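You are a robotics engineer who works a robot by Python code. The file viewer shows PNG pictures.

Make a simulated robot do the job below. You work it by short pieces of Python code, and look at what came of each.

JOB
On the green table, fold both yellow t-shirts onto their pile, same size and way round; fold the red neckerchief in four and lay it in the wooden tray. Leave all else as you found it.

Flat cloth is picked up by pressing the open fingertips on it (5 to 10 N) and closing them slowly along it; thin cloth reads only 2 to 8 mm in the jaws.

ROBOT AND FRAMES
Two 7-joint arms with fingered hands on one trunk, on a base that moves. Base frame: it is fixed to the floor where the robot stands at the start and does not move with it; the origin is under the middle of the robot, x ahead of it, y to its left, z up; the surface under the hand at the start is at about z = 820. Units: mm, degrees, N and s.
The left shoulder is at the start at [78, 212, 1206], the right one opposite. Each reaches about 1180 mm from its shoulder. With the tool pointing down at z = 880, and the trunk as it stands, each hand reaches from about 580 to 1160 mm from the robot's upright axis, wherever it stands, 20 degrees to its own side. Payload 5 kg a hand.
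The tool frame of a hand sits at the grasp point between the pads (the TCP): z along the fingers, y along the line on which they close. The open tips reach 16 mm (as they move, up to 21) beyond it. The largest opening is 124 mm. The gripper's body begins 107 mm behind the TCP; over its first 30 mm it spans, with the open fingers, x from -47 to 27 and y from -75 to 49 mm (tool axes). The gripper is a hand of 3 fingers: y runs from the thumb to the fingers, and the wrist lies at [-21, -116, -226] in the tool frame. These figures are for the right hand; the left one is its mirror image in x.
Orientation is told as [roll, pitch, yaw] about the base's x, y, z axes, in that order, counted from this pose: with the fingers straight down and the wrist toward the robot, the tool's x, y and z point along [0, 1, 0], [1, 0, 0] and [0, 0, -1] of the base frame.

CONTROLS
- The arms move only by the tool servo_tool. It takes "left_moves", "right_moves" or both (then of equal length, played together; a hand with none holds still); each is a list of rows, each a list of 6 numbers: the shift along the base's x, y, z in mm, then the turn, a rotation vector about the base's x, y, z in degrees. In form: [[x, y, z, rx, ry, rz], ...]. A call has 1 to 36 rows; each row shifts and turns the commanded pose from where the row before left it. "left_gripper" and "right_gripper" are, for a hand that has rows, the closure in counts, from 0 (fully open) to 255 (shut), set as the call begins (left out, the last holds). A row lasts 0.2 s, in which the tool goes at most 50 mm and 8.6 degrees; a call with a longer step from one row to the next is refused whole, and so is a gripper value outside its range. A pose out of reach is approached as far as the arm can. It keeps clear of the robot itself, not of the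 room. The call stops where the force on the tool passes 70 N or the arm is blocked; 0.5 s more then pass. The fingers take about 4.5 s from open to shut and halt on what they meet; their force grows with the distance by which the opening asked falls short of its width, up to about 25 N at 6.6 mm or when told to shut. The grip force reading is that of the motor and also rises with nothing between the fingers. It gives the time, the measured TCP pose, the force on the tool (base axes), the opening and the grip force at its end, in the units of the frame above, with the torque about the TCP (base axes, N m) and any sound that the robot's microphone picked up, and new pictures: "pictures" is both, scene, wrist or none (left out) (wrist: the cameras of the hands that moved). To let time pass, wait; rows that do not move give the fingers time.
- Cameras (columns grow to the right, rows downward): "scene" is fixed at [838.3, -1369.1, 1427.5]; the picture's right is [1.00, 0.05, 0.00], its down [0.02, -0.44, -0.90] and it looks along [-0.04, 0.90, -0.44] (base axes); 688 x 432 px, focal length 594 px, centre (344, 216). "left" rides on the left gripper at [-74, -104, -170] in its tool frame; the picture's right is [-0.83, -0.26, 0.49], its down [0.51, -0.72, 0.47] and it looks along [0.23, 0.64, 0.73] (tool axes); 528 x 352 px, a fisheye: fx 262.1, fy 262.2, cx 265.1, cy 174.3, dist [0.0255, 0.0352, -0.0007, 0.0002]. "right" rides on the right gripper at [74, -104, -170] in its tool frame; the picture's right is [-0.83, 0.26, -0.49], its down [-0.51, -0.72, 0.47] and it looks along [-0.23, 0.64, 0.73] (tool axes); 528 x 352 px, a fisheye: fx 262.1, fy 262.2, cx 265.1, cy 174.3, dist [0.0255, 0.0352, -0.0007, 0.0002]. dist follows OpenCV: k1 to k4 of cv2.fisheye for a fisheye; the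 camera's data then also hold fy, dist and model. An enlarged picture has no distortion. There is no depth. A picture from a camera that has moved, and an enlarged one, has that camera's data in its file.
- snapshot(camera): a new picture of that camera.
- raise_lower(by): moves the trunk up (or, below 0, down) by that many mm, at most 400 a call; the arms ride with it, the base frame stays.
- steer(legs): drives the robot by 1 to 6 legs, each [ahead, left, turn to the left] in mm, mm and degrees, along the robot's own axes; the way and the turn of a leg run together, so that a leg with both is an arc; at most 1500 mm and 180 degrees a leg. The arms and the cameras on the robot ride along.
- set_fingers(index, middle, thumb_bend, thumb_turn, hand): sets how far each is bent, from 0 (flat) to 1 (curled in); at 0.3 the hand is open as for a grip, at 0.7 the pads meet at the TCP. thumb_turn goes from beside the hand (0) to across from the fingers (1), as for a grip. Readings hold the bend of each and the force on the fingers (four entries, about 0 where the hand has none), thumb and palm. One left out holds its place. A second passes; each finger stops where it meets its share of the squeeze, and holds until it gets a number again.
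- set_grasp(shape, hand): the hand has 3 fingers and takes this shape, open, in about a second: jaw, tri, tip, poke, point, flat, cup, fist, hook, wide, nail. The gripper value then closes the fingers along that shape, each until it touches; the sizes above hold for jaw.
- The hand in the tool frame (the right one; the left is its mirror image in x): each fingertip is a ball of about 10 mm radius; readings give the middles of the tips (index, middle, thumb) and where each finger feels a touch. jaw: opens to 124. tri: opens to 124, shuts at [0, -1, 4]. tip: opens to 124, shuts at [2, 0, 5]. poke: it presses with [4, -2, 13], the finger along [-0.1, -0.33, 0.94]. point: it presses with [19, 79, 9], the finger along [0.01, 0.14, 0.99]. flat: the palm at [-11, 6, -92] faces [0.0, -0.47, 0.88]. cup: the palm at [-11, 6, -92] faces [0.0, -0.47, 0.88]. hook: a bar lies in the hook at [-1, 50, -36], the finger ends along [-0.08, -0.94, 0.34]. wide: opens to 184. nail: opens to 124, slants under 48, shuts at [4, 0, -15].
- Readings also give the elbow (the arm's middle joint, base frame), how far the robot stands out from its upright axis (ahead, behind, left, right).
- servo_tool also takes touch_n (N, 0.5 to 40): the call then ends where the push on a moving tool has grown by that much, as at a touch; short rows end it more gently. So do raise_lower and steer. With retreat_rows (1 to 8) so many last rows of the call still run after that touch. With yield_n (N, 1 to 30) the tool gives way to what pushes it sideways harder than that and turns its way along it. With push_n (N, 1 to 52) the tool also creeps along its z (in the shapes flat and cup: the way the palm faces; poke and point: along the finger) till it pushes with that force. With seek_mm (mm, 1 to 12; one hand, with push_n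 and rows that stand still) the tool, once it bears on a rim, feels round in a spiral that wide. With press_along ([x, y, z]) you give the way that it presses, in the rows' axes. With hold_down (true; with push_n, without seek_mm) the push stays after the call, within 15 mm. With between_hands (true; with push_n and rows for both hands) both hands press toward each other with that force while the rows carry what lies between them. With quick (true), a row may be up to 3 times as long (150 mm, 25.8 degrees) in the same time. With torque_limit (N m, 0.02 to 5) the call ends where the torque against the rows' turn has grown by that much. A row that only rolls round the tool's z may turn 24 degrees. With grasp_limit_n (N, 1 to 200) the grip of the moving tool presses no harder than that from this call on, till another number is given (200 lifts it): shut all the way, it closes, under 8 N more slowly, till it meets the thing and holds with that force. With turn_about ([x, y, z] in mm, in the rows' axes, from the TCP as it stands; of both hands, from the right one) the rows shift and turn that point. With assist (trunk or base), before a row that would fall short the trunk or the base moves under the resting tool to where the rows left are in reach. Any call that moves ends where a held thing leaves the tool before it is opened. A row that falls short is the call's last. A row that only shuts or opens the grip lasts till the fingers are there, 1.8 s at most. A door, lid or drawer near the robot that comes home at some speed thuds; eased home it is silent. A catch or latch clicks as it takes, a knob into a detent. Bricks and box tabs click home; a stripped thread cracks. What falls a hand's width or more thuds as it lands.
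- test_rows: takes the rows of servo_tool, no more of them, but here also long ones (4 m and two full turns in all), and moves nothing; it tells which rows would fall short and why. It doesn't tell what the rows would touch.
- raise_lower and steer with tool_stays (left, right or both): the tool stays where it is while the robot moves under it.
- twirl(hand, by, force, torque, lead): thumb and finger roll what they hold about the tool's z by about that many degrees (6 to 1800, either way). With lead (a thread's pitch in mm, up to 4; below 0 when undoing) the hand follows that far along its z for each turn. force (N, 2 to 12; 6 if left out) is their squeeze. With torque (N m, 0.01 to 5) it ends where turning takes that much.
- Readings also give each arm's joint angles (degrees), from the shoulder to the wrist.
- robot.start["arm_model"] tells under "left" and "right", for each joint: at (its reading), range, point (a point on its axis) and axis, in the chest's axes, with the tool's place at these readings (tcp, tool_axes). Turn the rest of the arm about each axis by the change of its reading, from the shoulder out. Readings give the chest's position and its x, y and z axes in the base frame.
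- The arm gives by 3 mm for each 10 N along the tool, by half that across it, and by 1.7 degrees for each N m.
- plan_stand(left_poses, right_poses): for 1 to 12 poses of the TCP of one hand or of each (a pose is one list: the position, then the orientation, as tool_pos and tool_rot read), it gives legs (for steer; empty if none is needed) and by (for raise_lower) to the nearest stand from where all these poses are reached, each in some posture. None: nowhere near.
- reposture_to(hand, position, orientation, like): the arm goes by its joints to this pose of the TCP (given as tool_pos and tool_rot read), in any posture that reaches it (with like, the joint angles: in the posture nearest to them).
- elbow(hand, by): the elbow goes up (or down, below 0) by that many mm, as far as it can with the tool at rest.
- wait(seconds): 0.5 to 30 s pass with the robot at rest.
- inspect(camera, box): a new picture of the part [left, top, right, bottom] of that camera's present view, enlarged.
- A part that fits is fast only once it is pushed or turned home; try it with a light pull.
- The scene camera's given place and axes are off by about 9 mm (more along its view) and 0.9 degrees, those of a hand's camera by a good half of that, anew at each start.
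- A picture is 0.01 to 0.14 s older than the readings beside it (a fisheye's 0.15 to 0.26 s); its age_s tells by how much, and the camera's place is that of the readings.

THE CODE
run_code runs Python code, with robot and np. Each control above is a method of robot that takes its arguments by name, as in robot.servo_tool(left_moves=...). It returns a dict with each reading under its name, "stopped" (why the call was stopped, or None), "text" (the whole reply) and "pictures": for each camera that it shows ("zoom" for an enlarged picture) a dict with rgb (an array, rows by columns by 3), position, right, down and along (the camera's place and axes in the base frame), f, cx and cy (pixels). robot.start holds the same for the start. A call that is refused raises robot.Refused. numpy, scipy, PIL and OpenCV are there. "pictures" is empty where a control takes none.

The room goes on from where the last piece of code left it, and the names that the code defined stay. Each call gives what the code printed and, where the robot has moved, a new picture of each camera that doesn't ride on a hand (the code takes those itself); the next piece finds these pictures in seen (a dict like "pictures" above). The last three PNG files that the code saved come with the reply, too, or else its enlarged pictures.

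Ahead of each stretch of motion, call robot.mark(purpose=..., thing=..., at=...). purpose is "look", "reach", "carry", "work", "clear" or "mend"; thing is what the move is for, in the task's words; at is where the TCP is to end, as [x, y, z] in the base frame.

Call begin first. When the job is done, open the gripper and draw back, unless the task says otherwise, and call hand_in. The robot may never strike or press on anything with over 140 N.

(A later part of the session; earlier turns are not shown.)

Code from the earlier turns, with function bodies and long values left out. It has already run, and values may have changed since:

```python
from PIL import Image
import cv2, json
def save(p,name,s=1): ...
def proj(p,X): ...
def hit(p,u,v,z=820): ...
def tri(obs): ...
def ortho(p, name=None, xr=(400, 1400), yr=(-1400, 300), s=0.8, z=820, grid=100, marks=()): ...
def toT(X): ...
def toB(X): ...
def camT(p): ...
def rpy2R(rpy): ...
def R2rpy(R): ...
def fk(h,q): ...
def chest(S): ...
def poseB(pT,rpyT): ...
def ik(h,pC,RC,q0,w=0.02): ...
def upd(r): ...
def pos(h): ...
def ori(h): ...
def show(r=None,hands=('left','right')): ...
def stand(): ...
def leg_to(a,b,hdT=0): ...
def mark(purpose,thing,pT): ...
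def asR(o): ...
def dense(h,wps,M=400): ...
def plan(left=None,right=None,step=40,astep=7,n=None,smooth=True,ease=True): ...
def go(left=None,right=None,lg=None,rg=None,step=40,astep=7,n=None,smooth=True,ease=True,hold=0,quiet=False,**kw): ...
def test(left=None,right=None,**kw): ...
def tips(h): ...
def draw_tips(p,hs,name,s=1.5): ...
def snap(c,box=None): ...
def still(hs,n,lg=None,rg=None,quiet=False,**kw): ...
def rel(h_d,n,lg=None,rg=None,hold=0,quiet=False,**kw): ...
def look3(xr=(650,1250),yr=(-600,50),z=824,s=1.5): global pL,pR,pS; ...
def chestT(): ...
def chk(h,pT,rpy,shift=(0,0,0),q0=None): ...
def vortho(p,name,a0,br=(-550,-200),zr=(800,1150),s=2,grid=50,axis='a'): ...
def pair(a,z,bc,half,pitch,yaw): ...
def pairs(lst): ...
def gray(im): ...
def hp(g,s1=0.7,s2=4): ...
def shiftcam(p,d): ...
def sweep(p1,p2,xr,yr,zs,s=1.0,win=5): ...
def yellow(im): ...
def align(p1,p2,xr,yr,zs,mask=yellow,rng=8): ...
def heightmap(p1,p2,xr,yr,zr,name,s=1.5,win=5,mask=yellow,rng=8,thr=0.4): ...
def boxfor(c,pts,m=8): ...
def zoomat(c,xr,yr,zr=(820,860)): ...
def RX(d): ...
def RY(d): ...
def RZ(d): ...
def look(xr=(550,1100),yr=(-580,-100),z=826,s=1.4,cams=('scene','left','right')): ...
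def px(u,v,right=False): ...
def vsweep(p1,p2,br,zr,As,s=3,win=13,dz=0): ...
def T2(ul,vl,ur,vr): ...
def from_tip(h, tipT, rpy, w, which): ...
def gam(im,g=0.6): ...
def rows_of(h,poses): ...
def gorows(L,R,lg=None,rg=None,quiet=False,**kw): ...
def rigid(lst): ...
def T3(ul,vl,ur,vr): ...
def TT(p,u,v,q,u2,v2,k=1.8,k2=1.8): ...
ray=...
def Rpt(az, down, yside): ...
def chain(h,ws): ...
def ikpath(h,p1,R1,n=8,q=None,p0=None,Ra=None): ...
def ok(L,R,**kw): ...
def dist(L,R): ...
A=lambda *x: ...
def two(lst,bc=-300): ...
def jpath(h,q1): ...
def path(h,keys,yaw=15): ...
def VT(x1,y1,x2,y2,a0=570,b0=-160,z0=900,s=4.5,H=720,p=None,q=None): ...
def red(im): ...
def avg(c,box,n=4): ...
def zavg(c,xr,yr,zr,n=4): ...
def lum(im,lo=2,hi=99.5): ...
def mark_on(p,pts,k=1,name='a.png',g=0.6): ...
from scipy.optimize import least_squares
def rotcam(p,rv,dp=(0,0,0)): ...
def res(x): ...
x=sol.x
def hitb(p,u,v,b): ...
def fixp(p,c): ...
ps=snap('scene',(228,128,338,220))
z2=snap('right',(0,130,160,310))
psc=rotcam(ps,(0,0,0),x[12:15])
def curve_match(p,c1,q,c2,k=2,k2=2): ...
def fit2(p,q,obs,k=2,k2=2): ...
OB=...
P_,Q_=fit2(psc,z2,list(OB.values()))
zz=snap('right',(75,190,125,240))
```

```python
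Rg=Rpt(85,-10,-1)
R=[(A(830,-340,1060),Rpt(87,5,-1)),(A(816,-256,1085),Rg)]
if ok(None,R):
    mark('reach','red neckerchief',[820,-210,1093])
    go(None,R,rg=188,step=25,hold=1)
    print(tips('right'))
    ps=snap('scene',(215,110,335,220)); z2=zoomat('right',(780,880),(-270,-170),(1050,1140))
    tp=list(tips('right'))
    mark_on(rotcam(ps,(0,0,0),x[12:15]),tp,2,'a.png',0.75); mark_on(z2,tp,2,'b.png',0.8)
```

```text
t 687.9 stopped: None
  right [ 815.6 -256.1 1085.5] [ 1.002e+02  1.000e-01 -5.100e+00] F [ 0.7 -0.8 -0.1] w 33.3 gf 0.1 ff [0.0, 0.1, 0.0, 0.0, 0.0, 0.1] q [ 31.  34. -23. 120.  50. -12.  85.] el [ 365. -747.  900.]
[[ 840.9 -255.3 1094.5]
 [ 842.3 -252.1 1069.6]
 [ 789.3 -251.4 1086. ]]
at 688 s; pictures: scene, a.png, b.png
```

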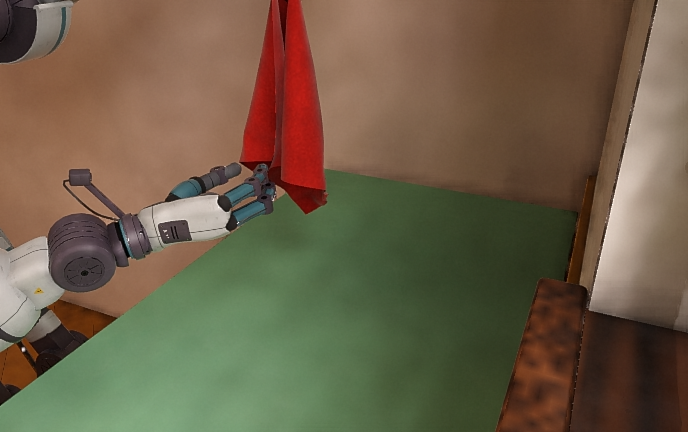

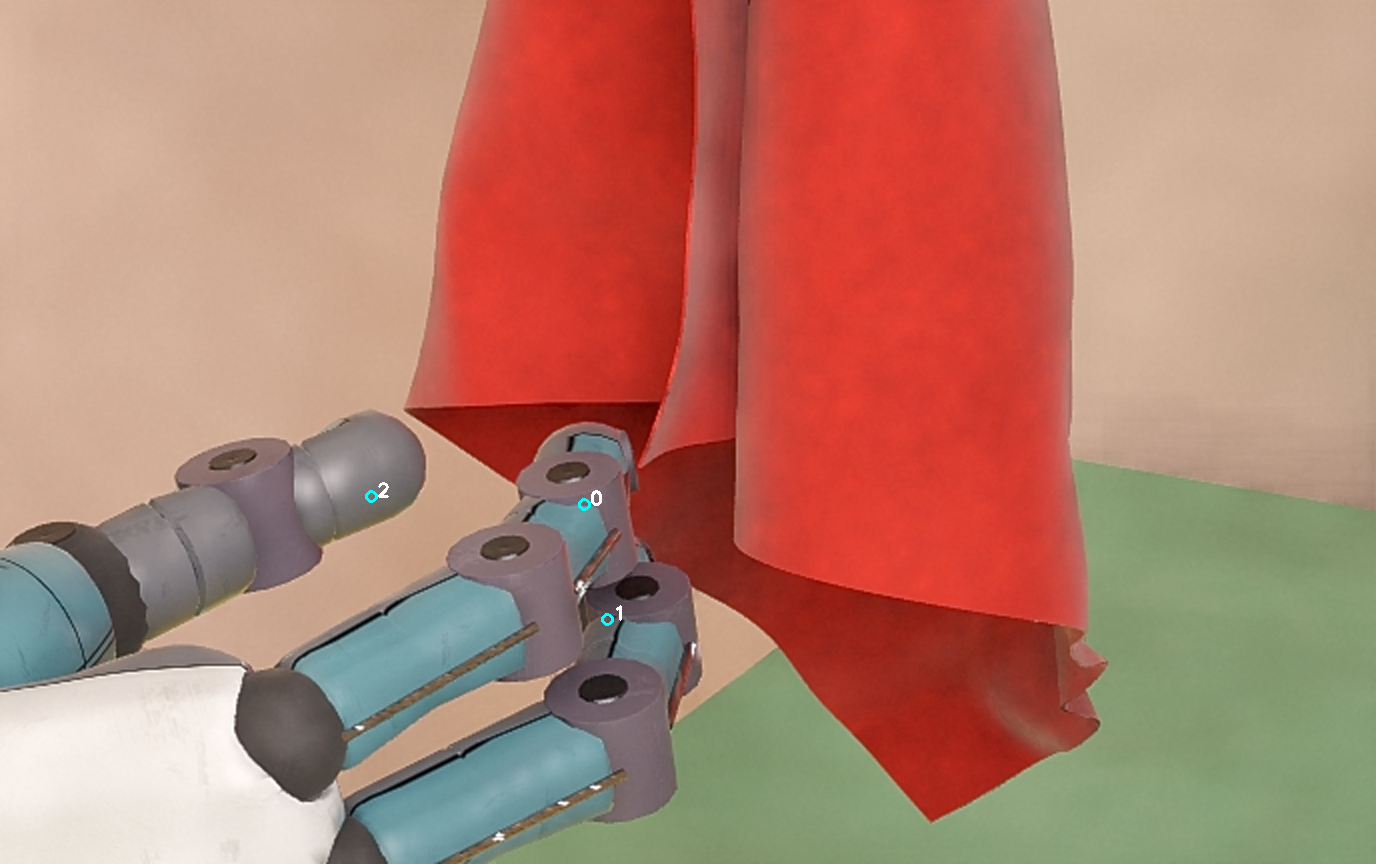

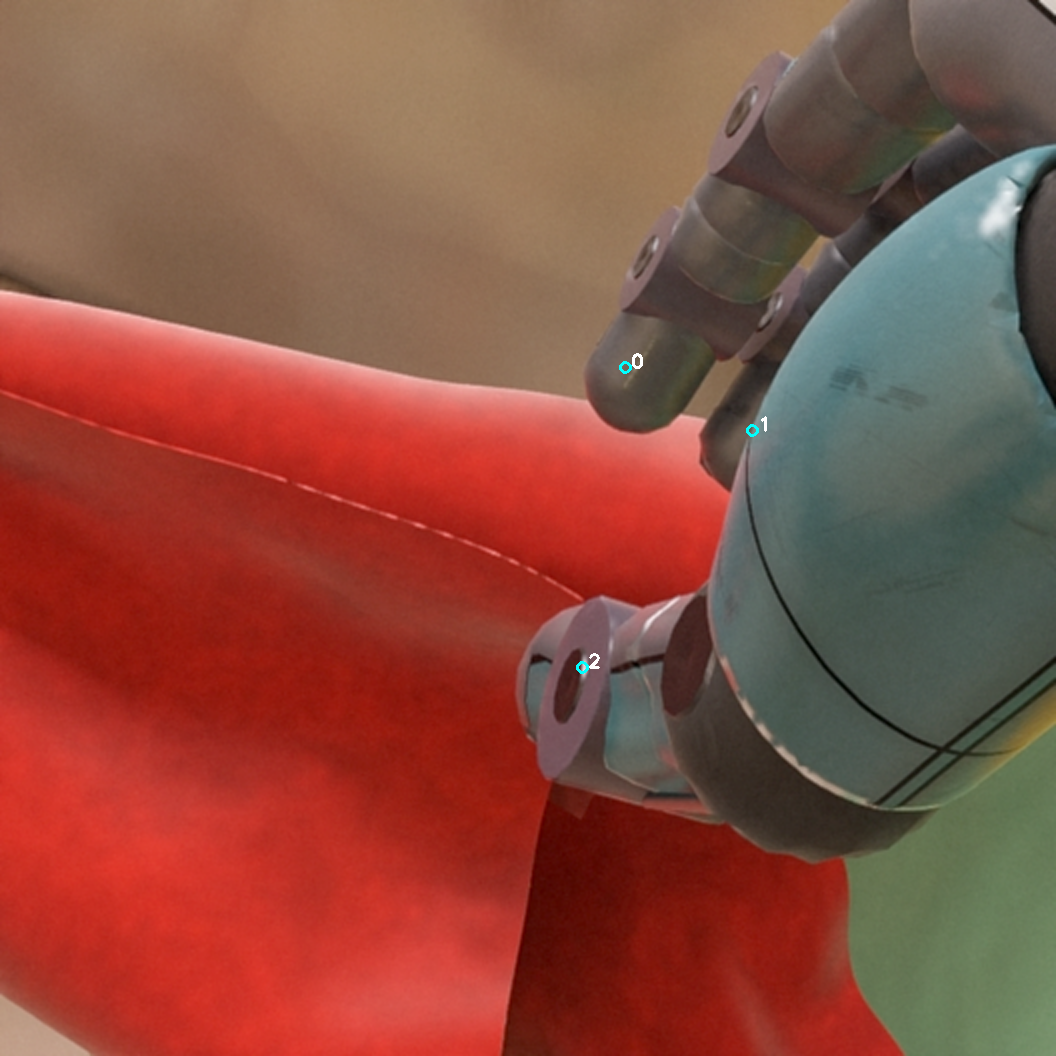

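```python
def tie(p,pairs_,k=2):
    def rs(d):
        P=rotcam(p,(0,0,0),d); return np.r_[np.concatenate([proj(P,np.array(X,float))*k-np.array(u) for X,u in pairs_]),d*0.05]
    d=least_squares(rs,np.zeros(3)).x; print('tie',d.round(1)); return rotcam(p,(0,0,0),d)
P_=tie(ps,[(tp[2],(376,458)),(tp[0],(588,468))])
Q_=tie(z2,[(tp[0],(637,380)),(tp[2],(585,672))])
print('edge'); curve_match(P_,[(660,400),(675,360),(686,280),(692,180),(694,80),(692,5)],Q_,[(620,625),(582,598),(520,565),(420,528),(290,482),(100,428),(0,390)])
for b in (-225,-220,-215,-210): print(b,hitb(P_,640/2,466/2,b).round())
print('corner2',hitb(P_,735/2,438/2,-185).round())
```

```text
tie [ 1.1 -5.1 -3.4]
tie [-2.5 -5.2  2.3]
edge
(660, 400) [ 828. -207. 1089.] 0.1 [552, 582]
(675, 360) [ 830. -204. 1097.] 0.1 [512, 562]
(686, 280) [ 831. -201. 1113.] 0.1 [434, 533]
(692, 180) [ 832. -198. 1133.] 0.1 [336, 498]
(694, 80) [ 832. -194. 1152.] 0.2 [242, 468]
(692, 5) [ 831. -192. 1167.] 0.1 [168, 447]
-225 [ 833. -225. 1082.]
-220 [ 830. -220. 1080.]
-215 [ 827. -215. 1078.]
-210 [ 824. -210. 1075.]
corner2 [ 831. -185. 1074.]
at 688 s; pictures: none, as the robot has not moved
```

```python
R=[(A(819,-215,1087),Rg),(A(818,-198,1088),Rg)]
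mark('reach','red neckerchief',R[-1][0])
go(None,R,step=10,hold=1)
tp=list(tips('right'))
ps=snap('scene',(235,110,335,200)); z2=zoomat('right',(780,870),(-240,-160),(1050,1130))
mark_on(ps,[],2,'a.png',0.75); mark_on(z2,[],2,'b.png',0.8)
```

```text
t 689.8 stopped: None
  right [ 817.8 -198.3 1087.7] [ 1.001e+02  1.000e-01 -5.100e+00] F [ 0.8 -0.6 -0.1] w 33.3 gf 0.2 ff [0.0, 0.0, 0.1, 0.0, 0.1, 0.0] q [ 32.  25. -24. 119.  44. -18.  84.] el [ 371. -674.  865.]
at 690 s; pictures: scene, a.png, b.png
```

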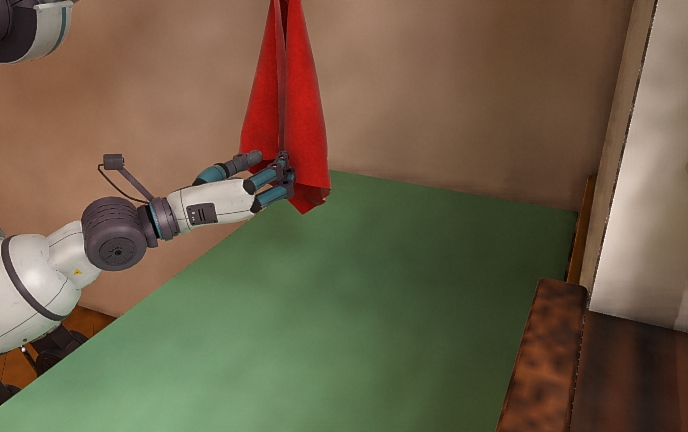

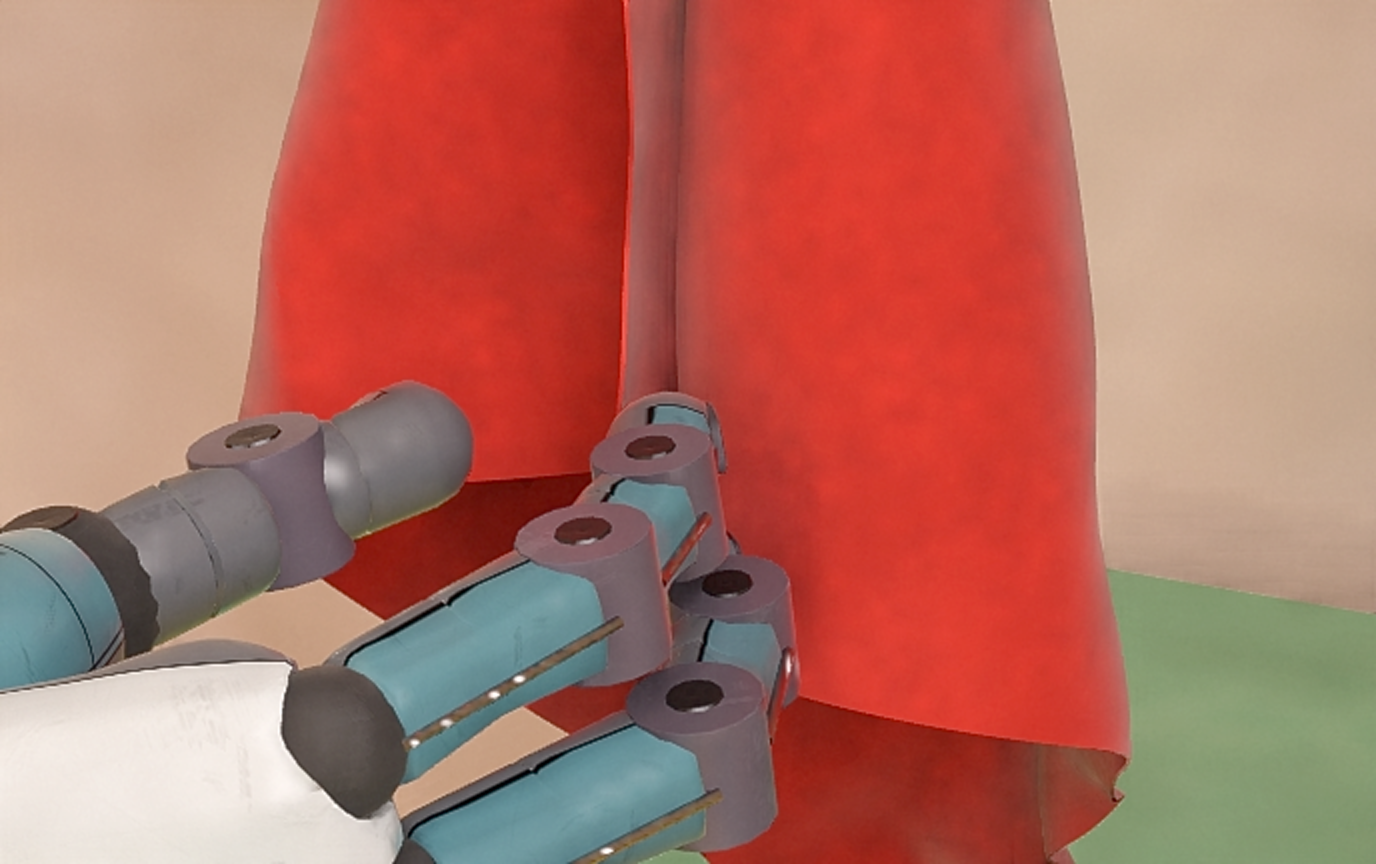

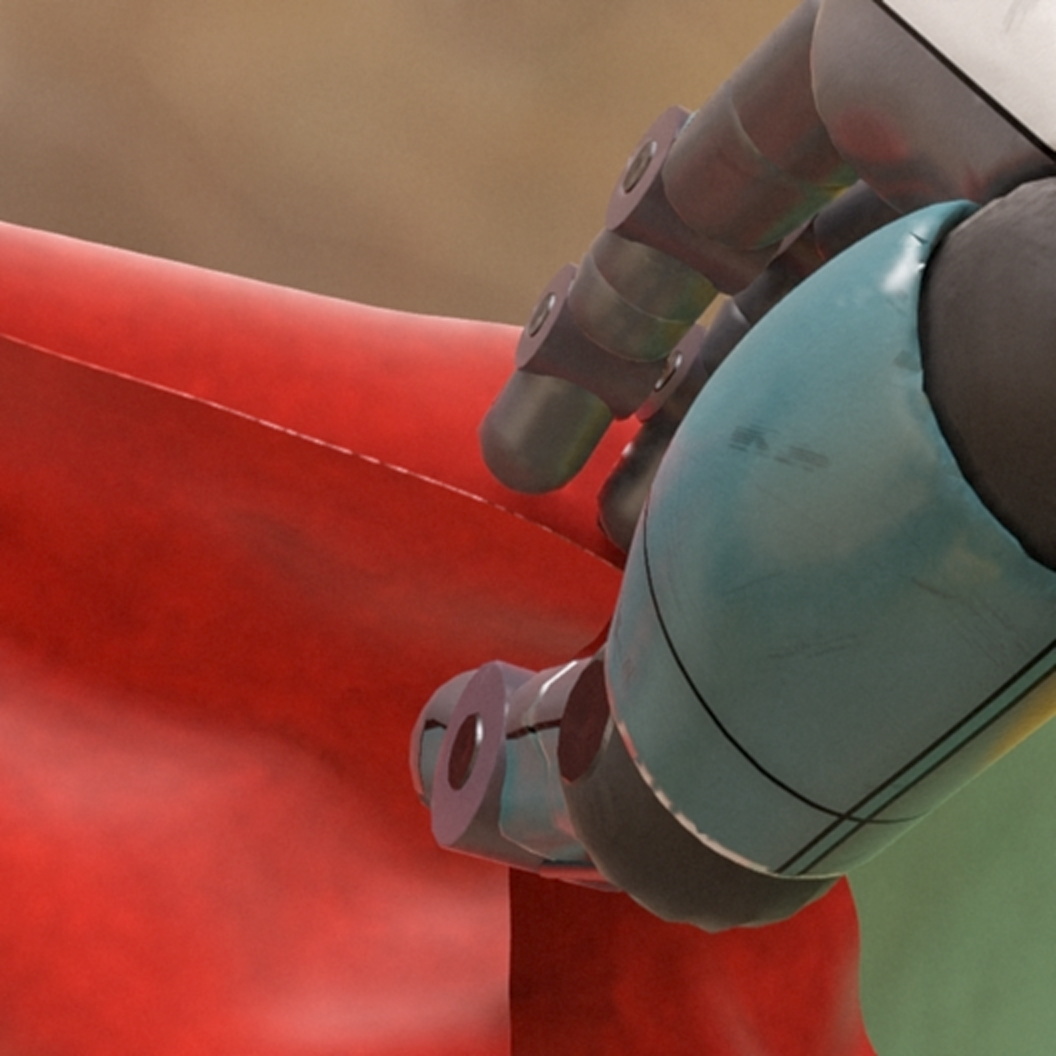

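```python
P_=tie(ps,[(tp[2],(422,432)),(tp[0],(668,440))])
Q_=tie(z2,[(tp[0],(532,440)),(tp[2],(478,738))])
print(np.round(tp))
print('edge'); curve_match(P_,[(620,400),(622,340),(625,260),(629,160),(626,60)],Q_,[(660,592),(620,568),(560,533),(480,498),(370,458),(200,402),(0,335)])
```

```text
tie [ 12.2 -24.1   4.2]
tie [-2.3 -4.9  1.9]
[[ 843. -198. 1097.]
 [ 844. -194. 1072.]
 [ 792. -194. 1088.]]
edge
(620, 400) [ 831. -193. 1100.] 0.1 [478, 497]
(622, 340) [ 832. -192. 1111.] 0.1 [419, 476]
(625, 260) [ 832. -190. 1124.] 0.1 [343, 449]
(629, 160) [ 832. -187. 1141.] 0.0 [245, 417]
(626, 60) [ 831. -185. 1157.] 0.2 [145, 383]
at 690 s; pictures: none, as the robot has not moved
```

```python
R=[(A(817,-186,1087),Rg),(A(812,-176,1087),Rg)]
mark('reach','red neckerchief',R[-1][0])
go(None,R,step=7,hold=1)
tp=list(tips('right')); print(np.round(tp))
ps=snap('scene',(235,110,335,200)); z2=zoomat('right',(780,870),(-220,-140),(1050,1130))
mark_on(ps,[],2,'a.png',0.75); mark_on(z2,[],2,'b.png',0.8)
```

```text
t 691.2 stopped: None
  right [ 811.9 -175.8 1086.4] [99.7 -0.2 -5.1] F [ 0.6 -0.6 -0.2] w 33.3 gf 0.0 ff [0.0, 0.1, 0.0, 0.0, 0.1, 0.0] q [ 32.  22. -24. 119.  41. -20.  83.] el [ 367. -649.  855.]
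[[ 837. -175. 1096.]
 [ 839. -172. 1071.]
 [ 786. -171. 1087.]]
at 693 s; pictures: scene, a.png, b.png
```

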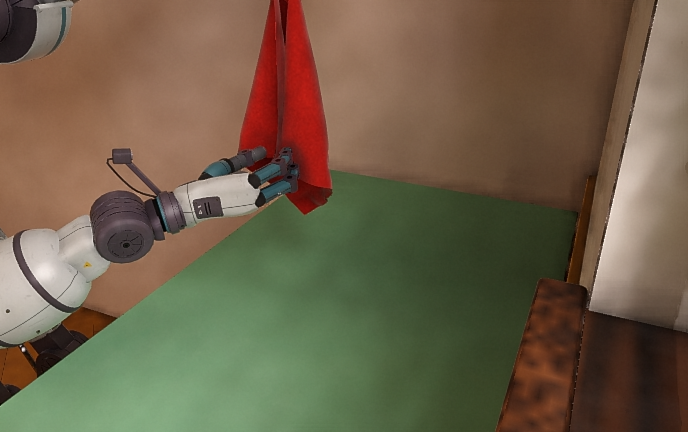

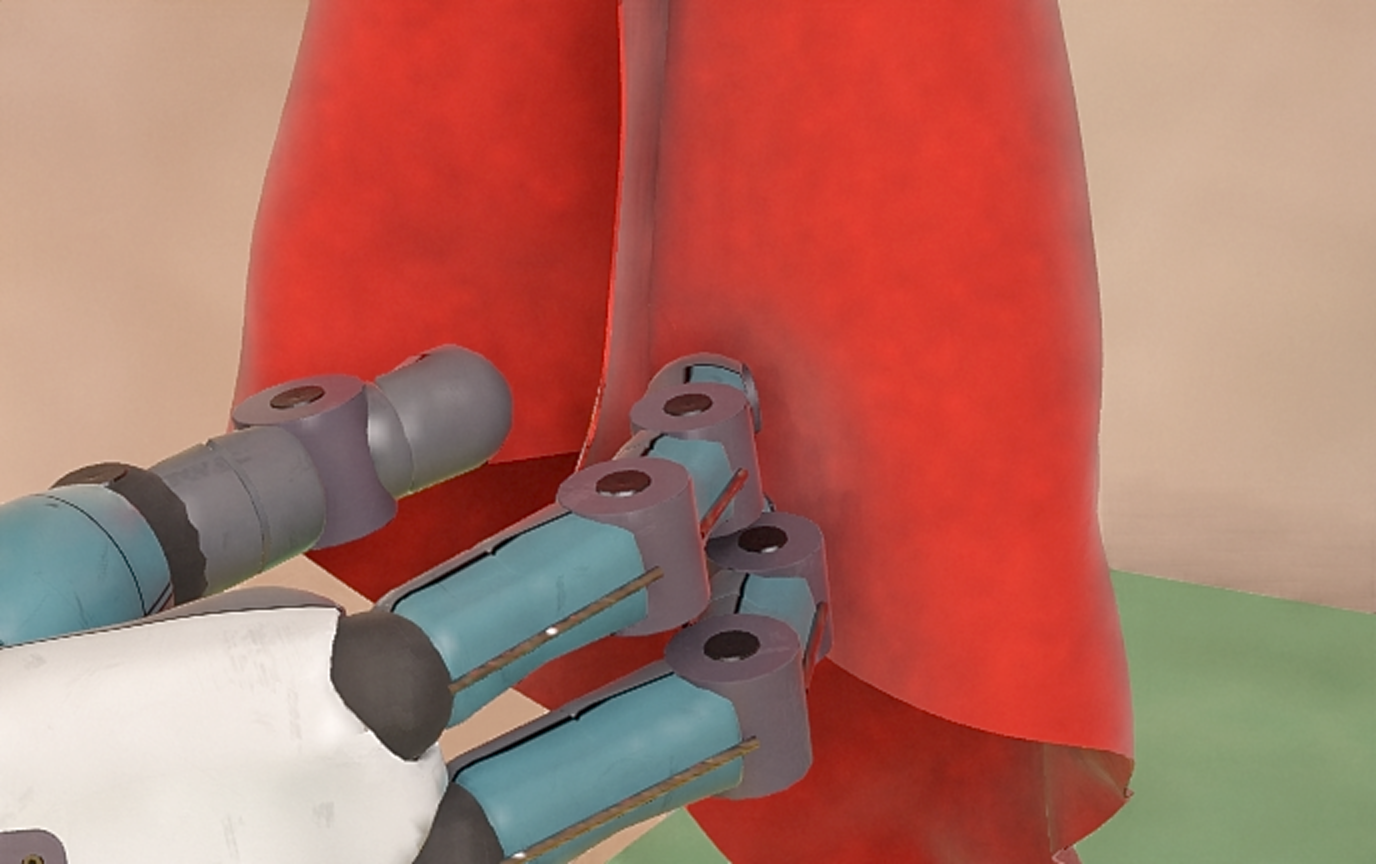

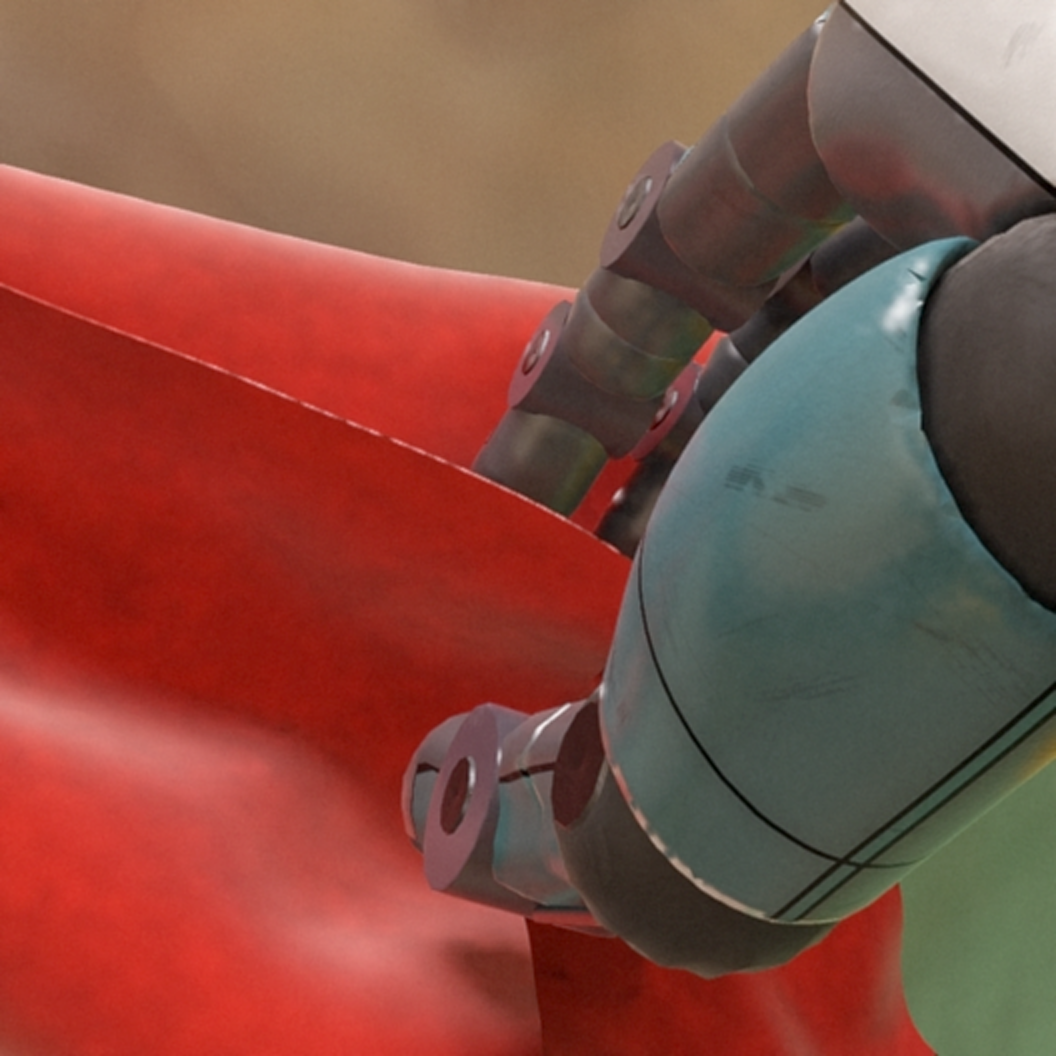

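```python
mark('reach','red neckerchief',[816,-181,1089])
go(None,[(A(816,-181,1089),Rg)],rg=255,n=4,hold=4,grasp_limit_n=16)
ps=snap('scene',(235,110,335,200)); z2=zoomat('right',(780,870),(-220,-140),(1050,1130))
Image.fromarray(np.hstack([gam(ps['rgb'],0.75),cv2.resize(gam(z2['rgb'],0.8),(432,432))])).resize((1792,691),Image.BICUBIC).save('a.png')
```

```text
t 694.8 stopped: None
  right [ 815.5 -180.8 1089.6] [ 1.001e+02  1.000e-01 -4.500e+00] F [ 0.5 -0.4  0. ] w 0.0 gf 11.6 ff [0.0, 0.0, 0.0, 0.0, 0.0, 0.0] q [ 33.  23. -24. 119.  43. -19.  83.] el [ 373. -657.  860.]
at 697 s; pictures: scene, a.png
```

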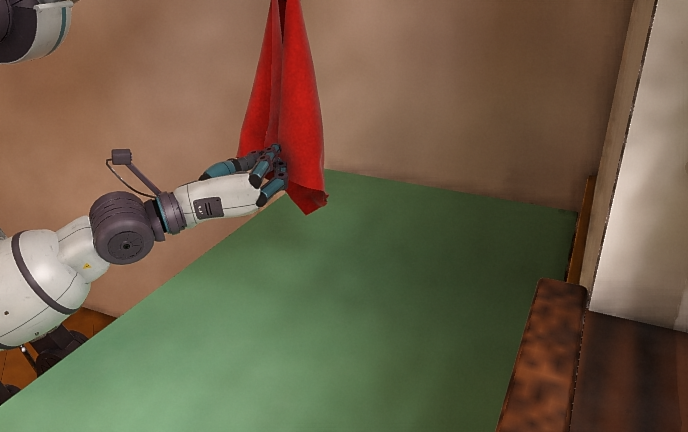

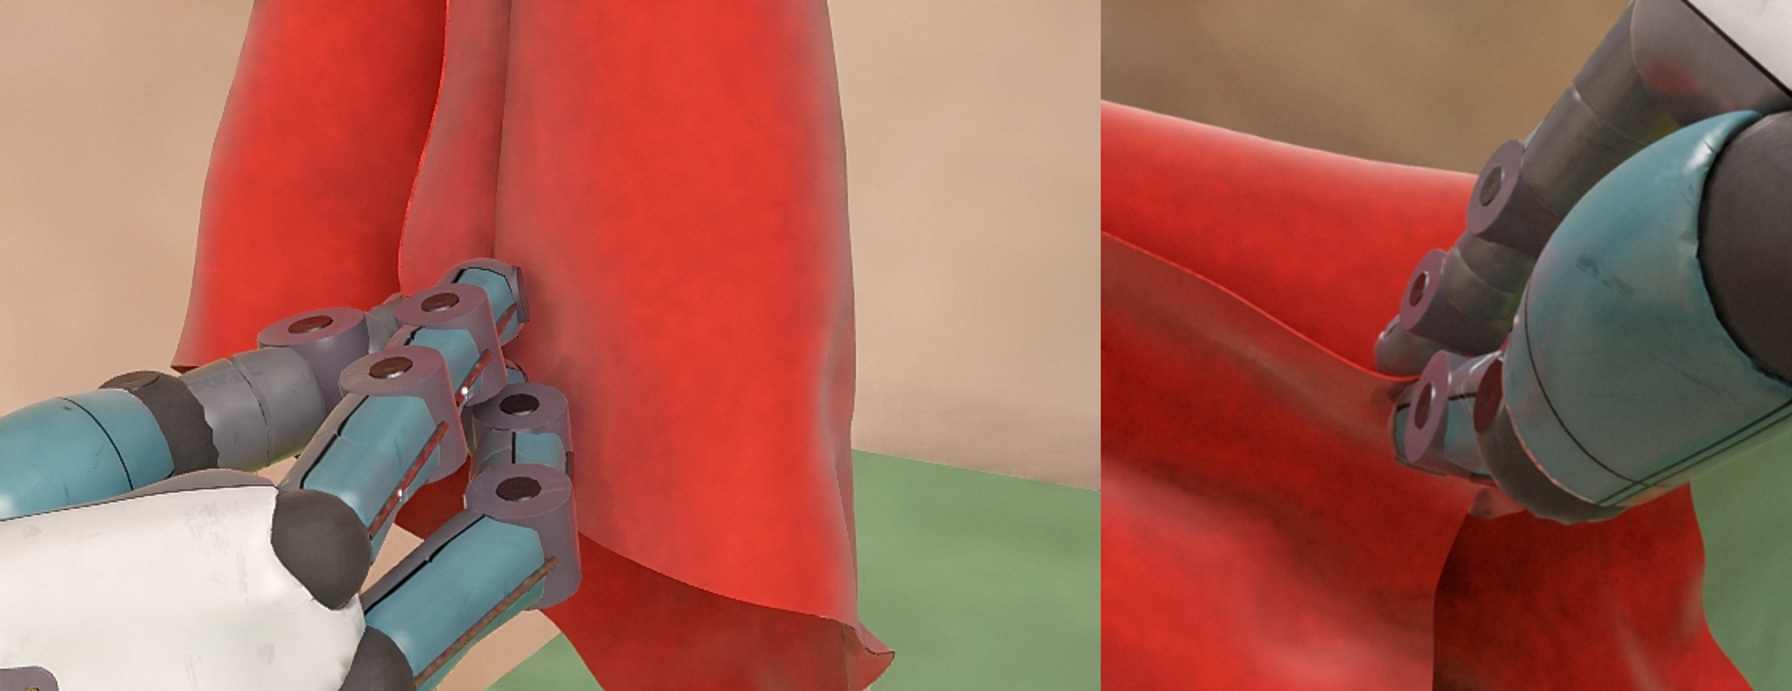

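```python
R=[(A(820,-290,1140),Rpt(88,15,-1)),(A(830,-370,1250),Rpt(90,55,-1)),(A(840,-400,1340),rpy2R([0,-10,0]))]
L=[[822,-145,1395,0,-5,-143],[830,-140,1375,0,-8,-128],[840,-130,1350,0,-10,-112]]
if ok(L,R):
    mark('work','red neckerchief',R[-1][0])
    go(L,R,step=22,astep=6,hold=2)
    ps=snap('scene',(100,0,400,290)); z2=snap('right'); z1=snap('left')
    Image.fromarray(gam(ps['rgb'],0.8)).resize((ps['rgb'].shape[1]*2,ps['rgb'].shape[0]*2),Image.BICUBIC).save('a.png')
    Image.fromarray(gam(np.hstack([z1['rgb'],z2['rgb']]),0.8)).resize((1900,633),Image.BICUBIC).save('b.png')
```

```text
t 701.5 stopped: None
  left [ 839.9 -129.9 1349.9] [   0.    -9.9 -112.5] F [-0.4 -0.6 -0.1] w 0.0 gf 16.2 ff [0.0, 0.0, 0.1, 0.1, 0.1, 0.0] q [131.  33. -90.  71. 148. -94. -73.] el [ 539.  197. 1430.]
  right [ 840.4 -400.3 1339.8] [ -0.  -10.3  -0. ] F [ 0.4  0.1 -0.1] w 0.0 gf 16.1 ff [0.0, 0.1, 0.0, 0.0, 0.1, 0.1] q [ 111.   48.  -54.  120.   59. -107.   64.] el [ 618. -791. 1306.]
at 703 s; pictures: scene, a.png, b.png
```

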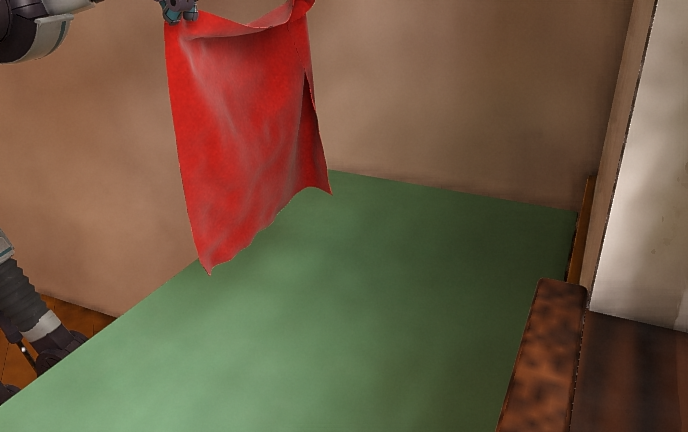

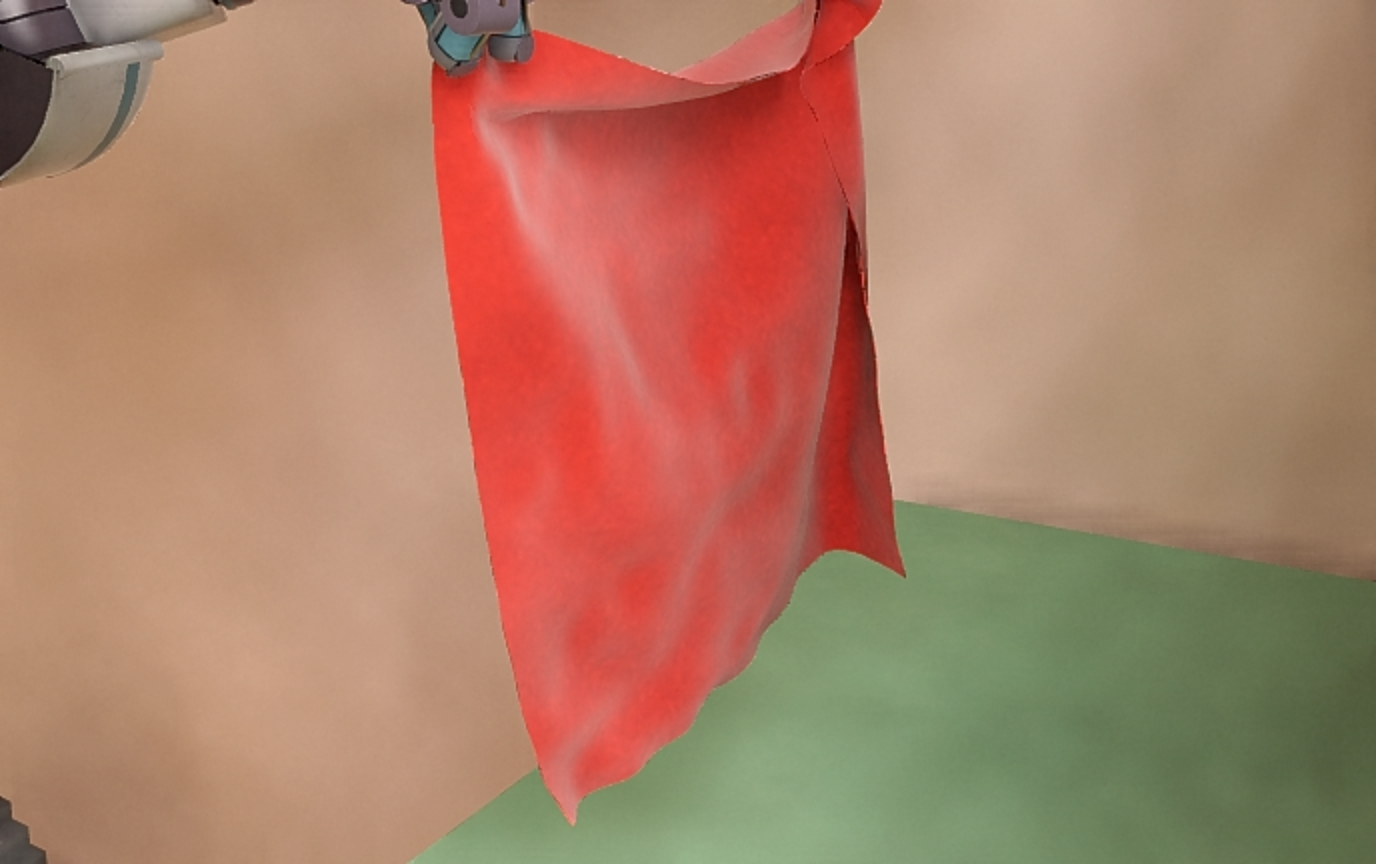

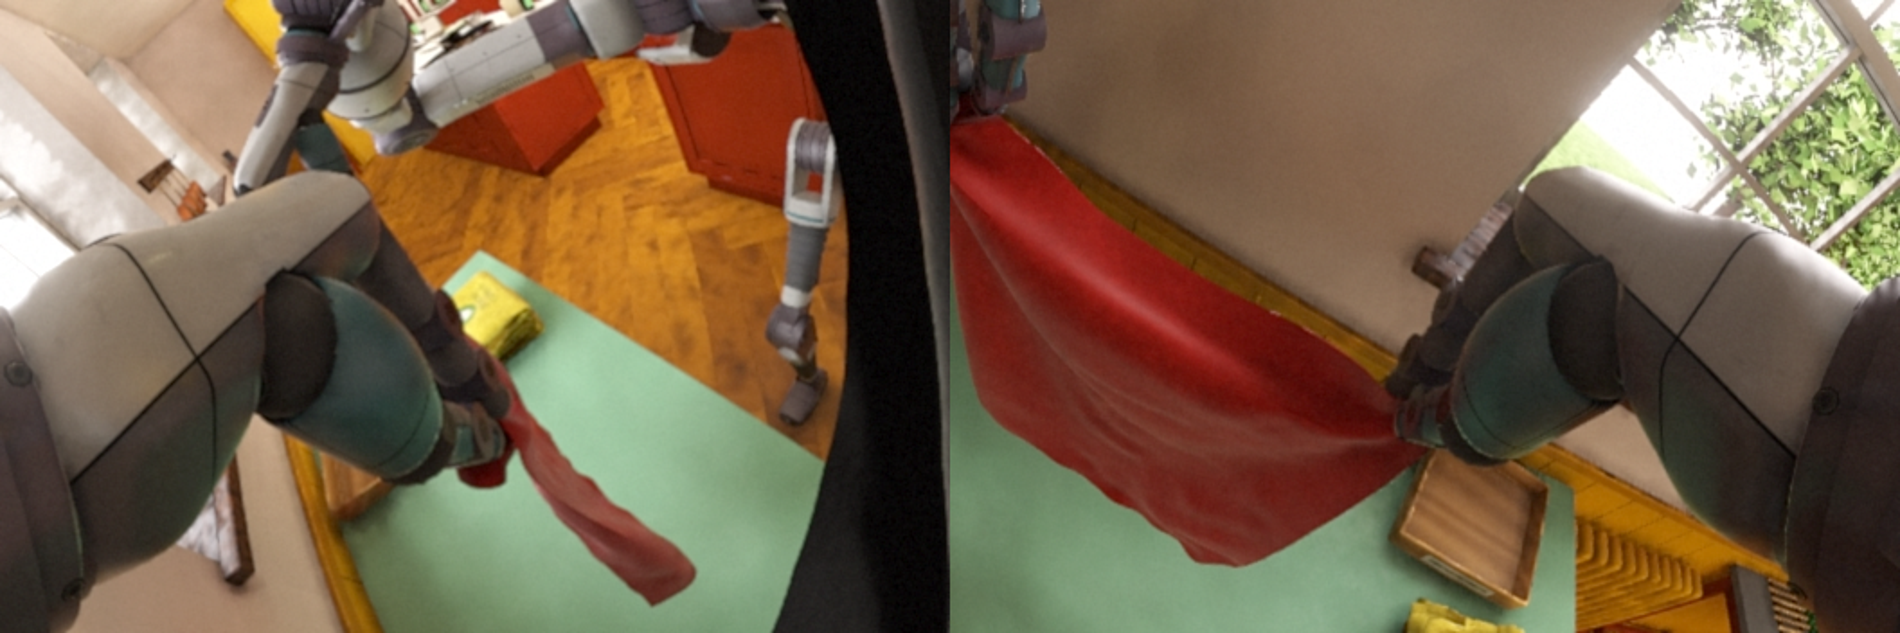

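```python
L1=[[840,-150,1225,-10,-10,-80],[840,-255,1110,-25,-10,-45]]
L2=[[835,-215,1115,-35,-8,-25],(A(830,-170,1090),Rpt(-90,40,1))]
if ok(L1+L2,None):
    mark('work','red neckerchief',L1[-1][:3])
    go(L1,None,step=25)
    mark('clear','red neckerchief',L2[-1][0])
    still(['left'],3,lg=186,quiet=True)
    go(L2,None,step=18)
    ps=snap('scene',(100,0,400,330)); z2=snap('right'); z1=snap('left')
    Image.fromarray(gam(np.hstack([z1['rgb'],z2['rgb']]),0.8)).resize((1900,633),Image.BICUBIC).save('b.png')
```

```text
t 707.5 stopped: None
  left [ 839.8 -254.5 1110.1] [-25.  -10.  -44.7] F [-0.8 -0.4 -0.1] w 0.0 gf 16.0 ff [0.0, 0.0, 0.0, 0.0, 0.0, 0.0] q [ 125.   40. -109.  101.  128.  -30.   -7.] el [ 516.  245. 1370.]
t 712.1 stopped: None
  left [ 830.5 -170.9 1089.7] [-50.1   0.4  -0.1] F [-1.1 -0.7 -0.5] w 33.7 gf 0.0 ff [0.0, 0.1, 0.0, 0.0, 0.0, 0.1] q [ 145.   43. -144.  115.  132.    5.   35.] el [ 451.  266. 1470.]
at 714 s; pictures: scene, b.png
```

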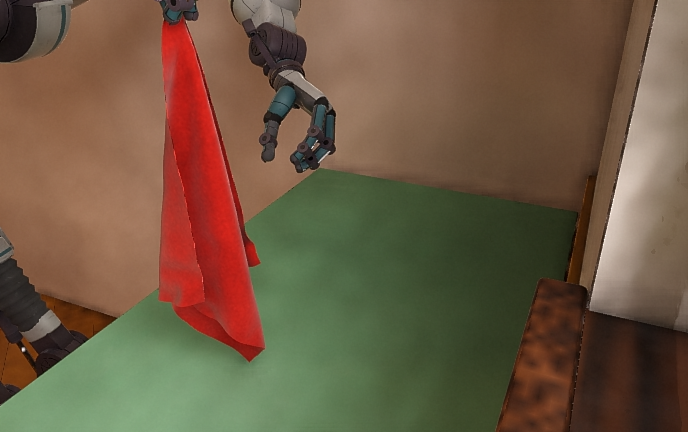

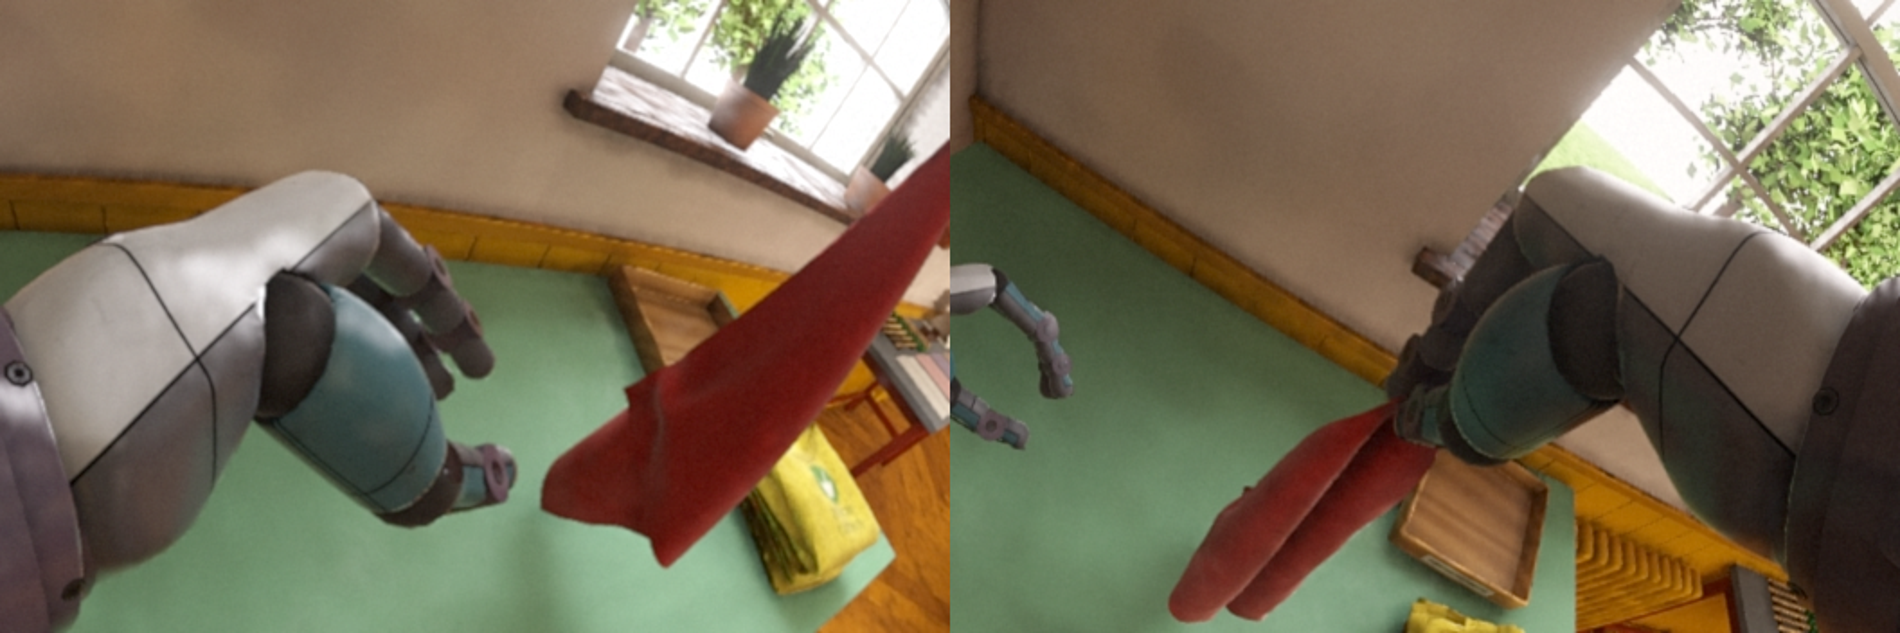

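```python
for h,p,R_ in (('left',pos('left'),ori('left')),('right',pos('right'),ori('right'))): print(chk(h,p,R_))
mark('reach','red neckerchief',pos('left'))
r=upd(robot.steer(legs=[leg_to(45,-380,0)],tool_stays='both')); show(); print(stand())
ps=snap('scene',(140,215,290,375)); z1=zoomat('left',(760,920),(-450,-280),(840,1080))
mark_on(ps,[],2,'a.png',0.8); mark_on(z1,[],2,'b.png',0.65)
```

```text
([145.0, 43.0, -144.0, 115.0, 132.0, 5.0, 35.0], 0.0, 0.0, [451.0, 266.0, 1470.0])
([111.0, 48.0, -54.0, 120.0, 59.0, -107.0, 64.0], 0.0, 0.0, [618.0, -791.0, 1307.0])
t 717.8 stopped: None
  left [ 831.7 -167.7 1089.8] [-49.9   0.2   0.1] F [-1.2 -0.8 -0.7] w 33.7 gf 0.0 ff [0.0, 0.1, 0.1, 0.0, 0.0, 0.0] q [ 132.   60. -125.  101.  131.  -15.   25.] el [ 357.  235. 1362.]
  right [ 842.4 -396.9 1339.6] [  0.2 -10.1   0.1] F [ 0.6  0.3 -0.4] w 0.0 gf 15.8 ff [0.0, 0.0, 0.0, 0.0, 0.0, 0.0] q [114.  27. -61.  98.  51. -99.  58.] el [ 547. -778. 1323.]
[ 4.99375350e+01 -3.81470264e+02  3.00000000e-01]
at 718 s; pictures: scene, a.png, b.png
```

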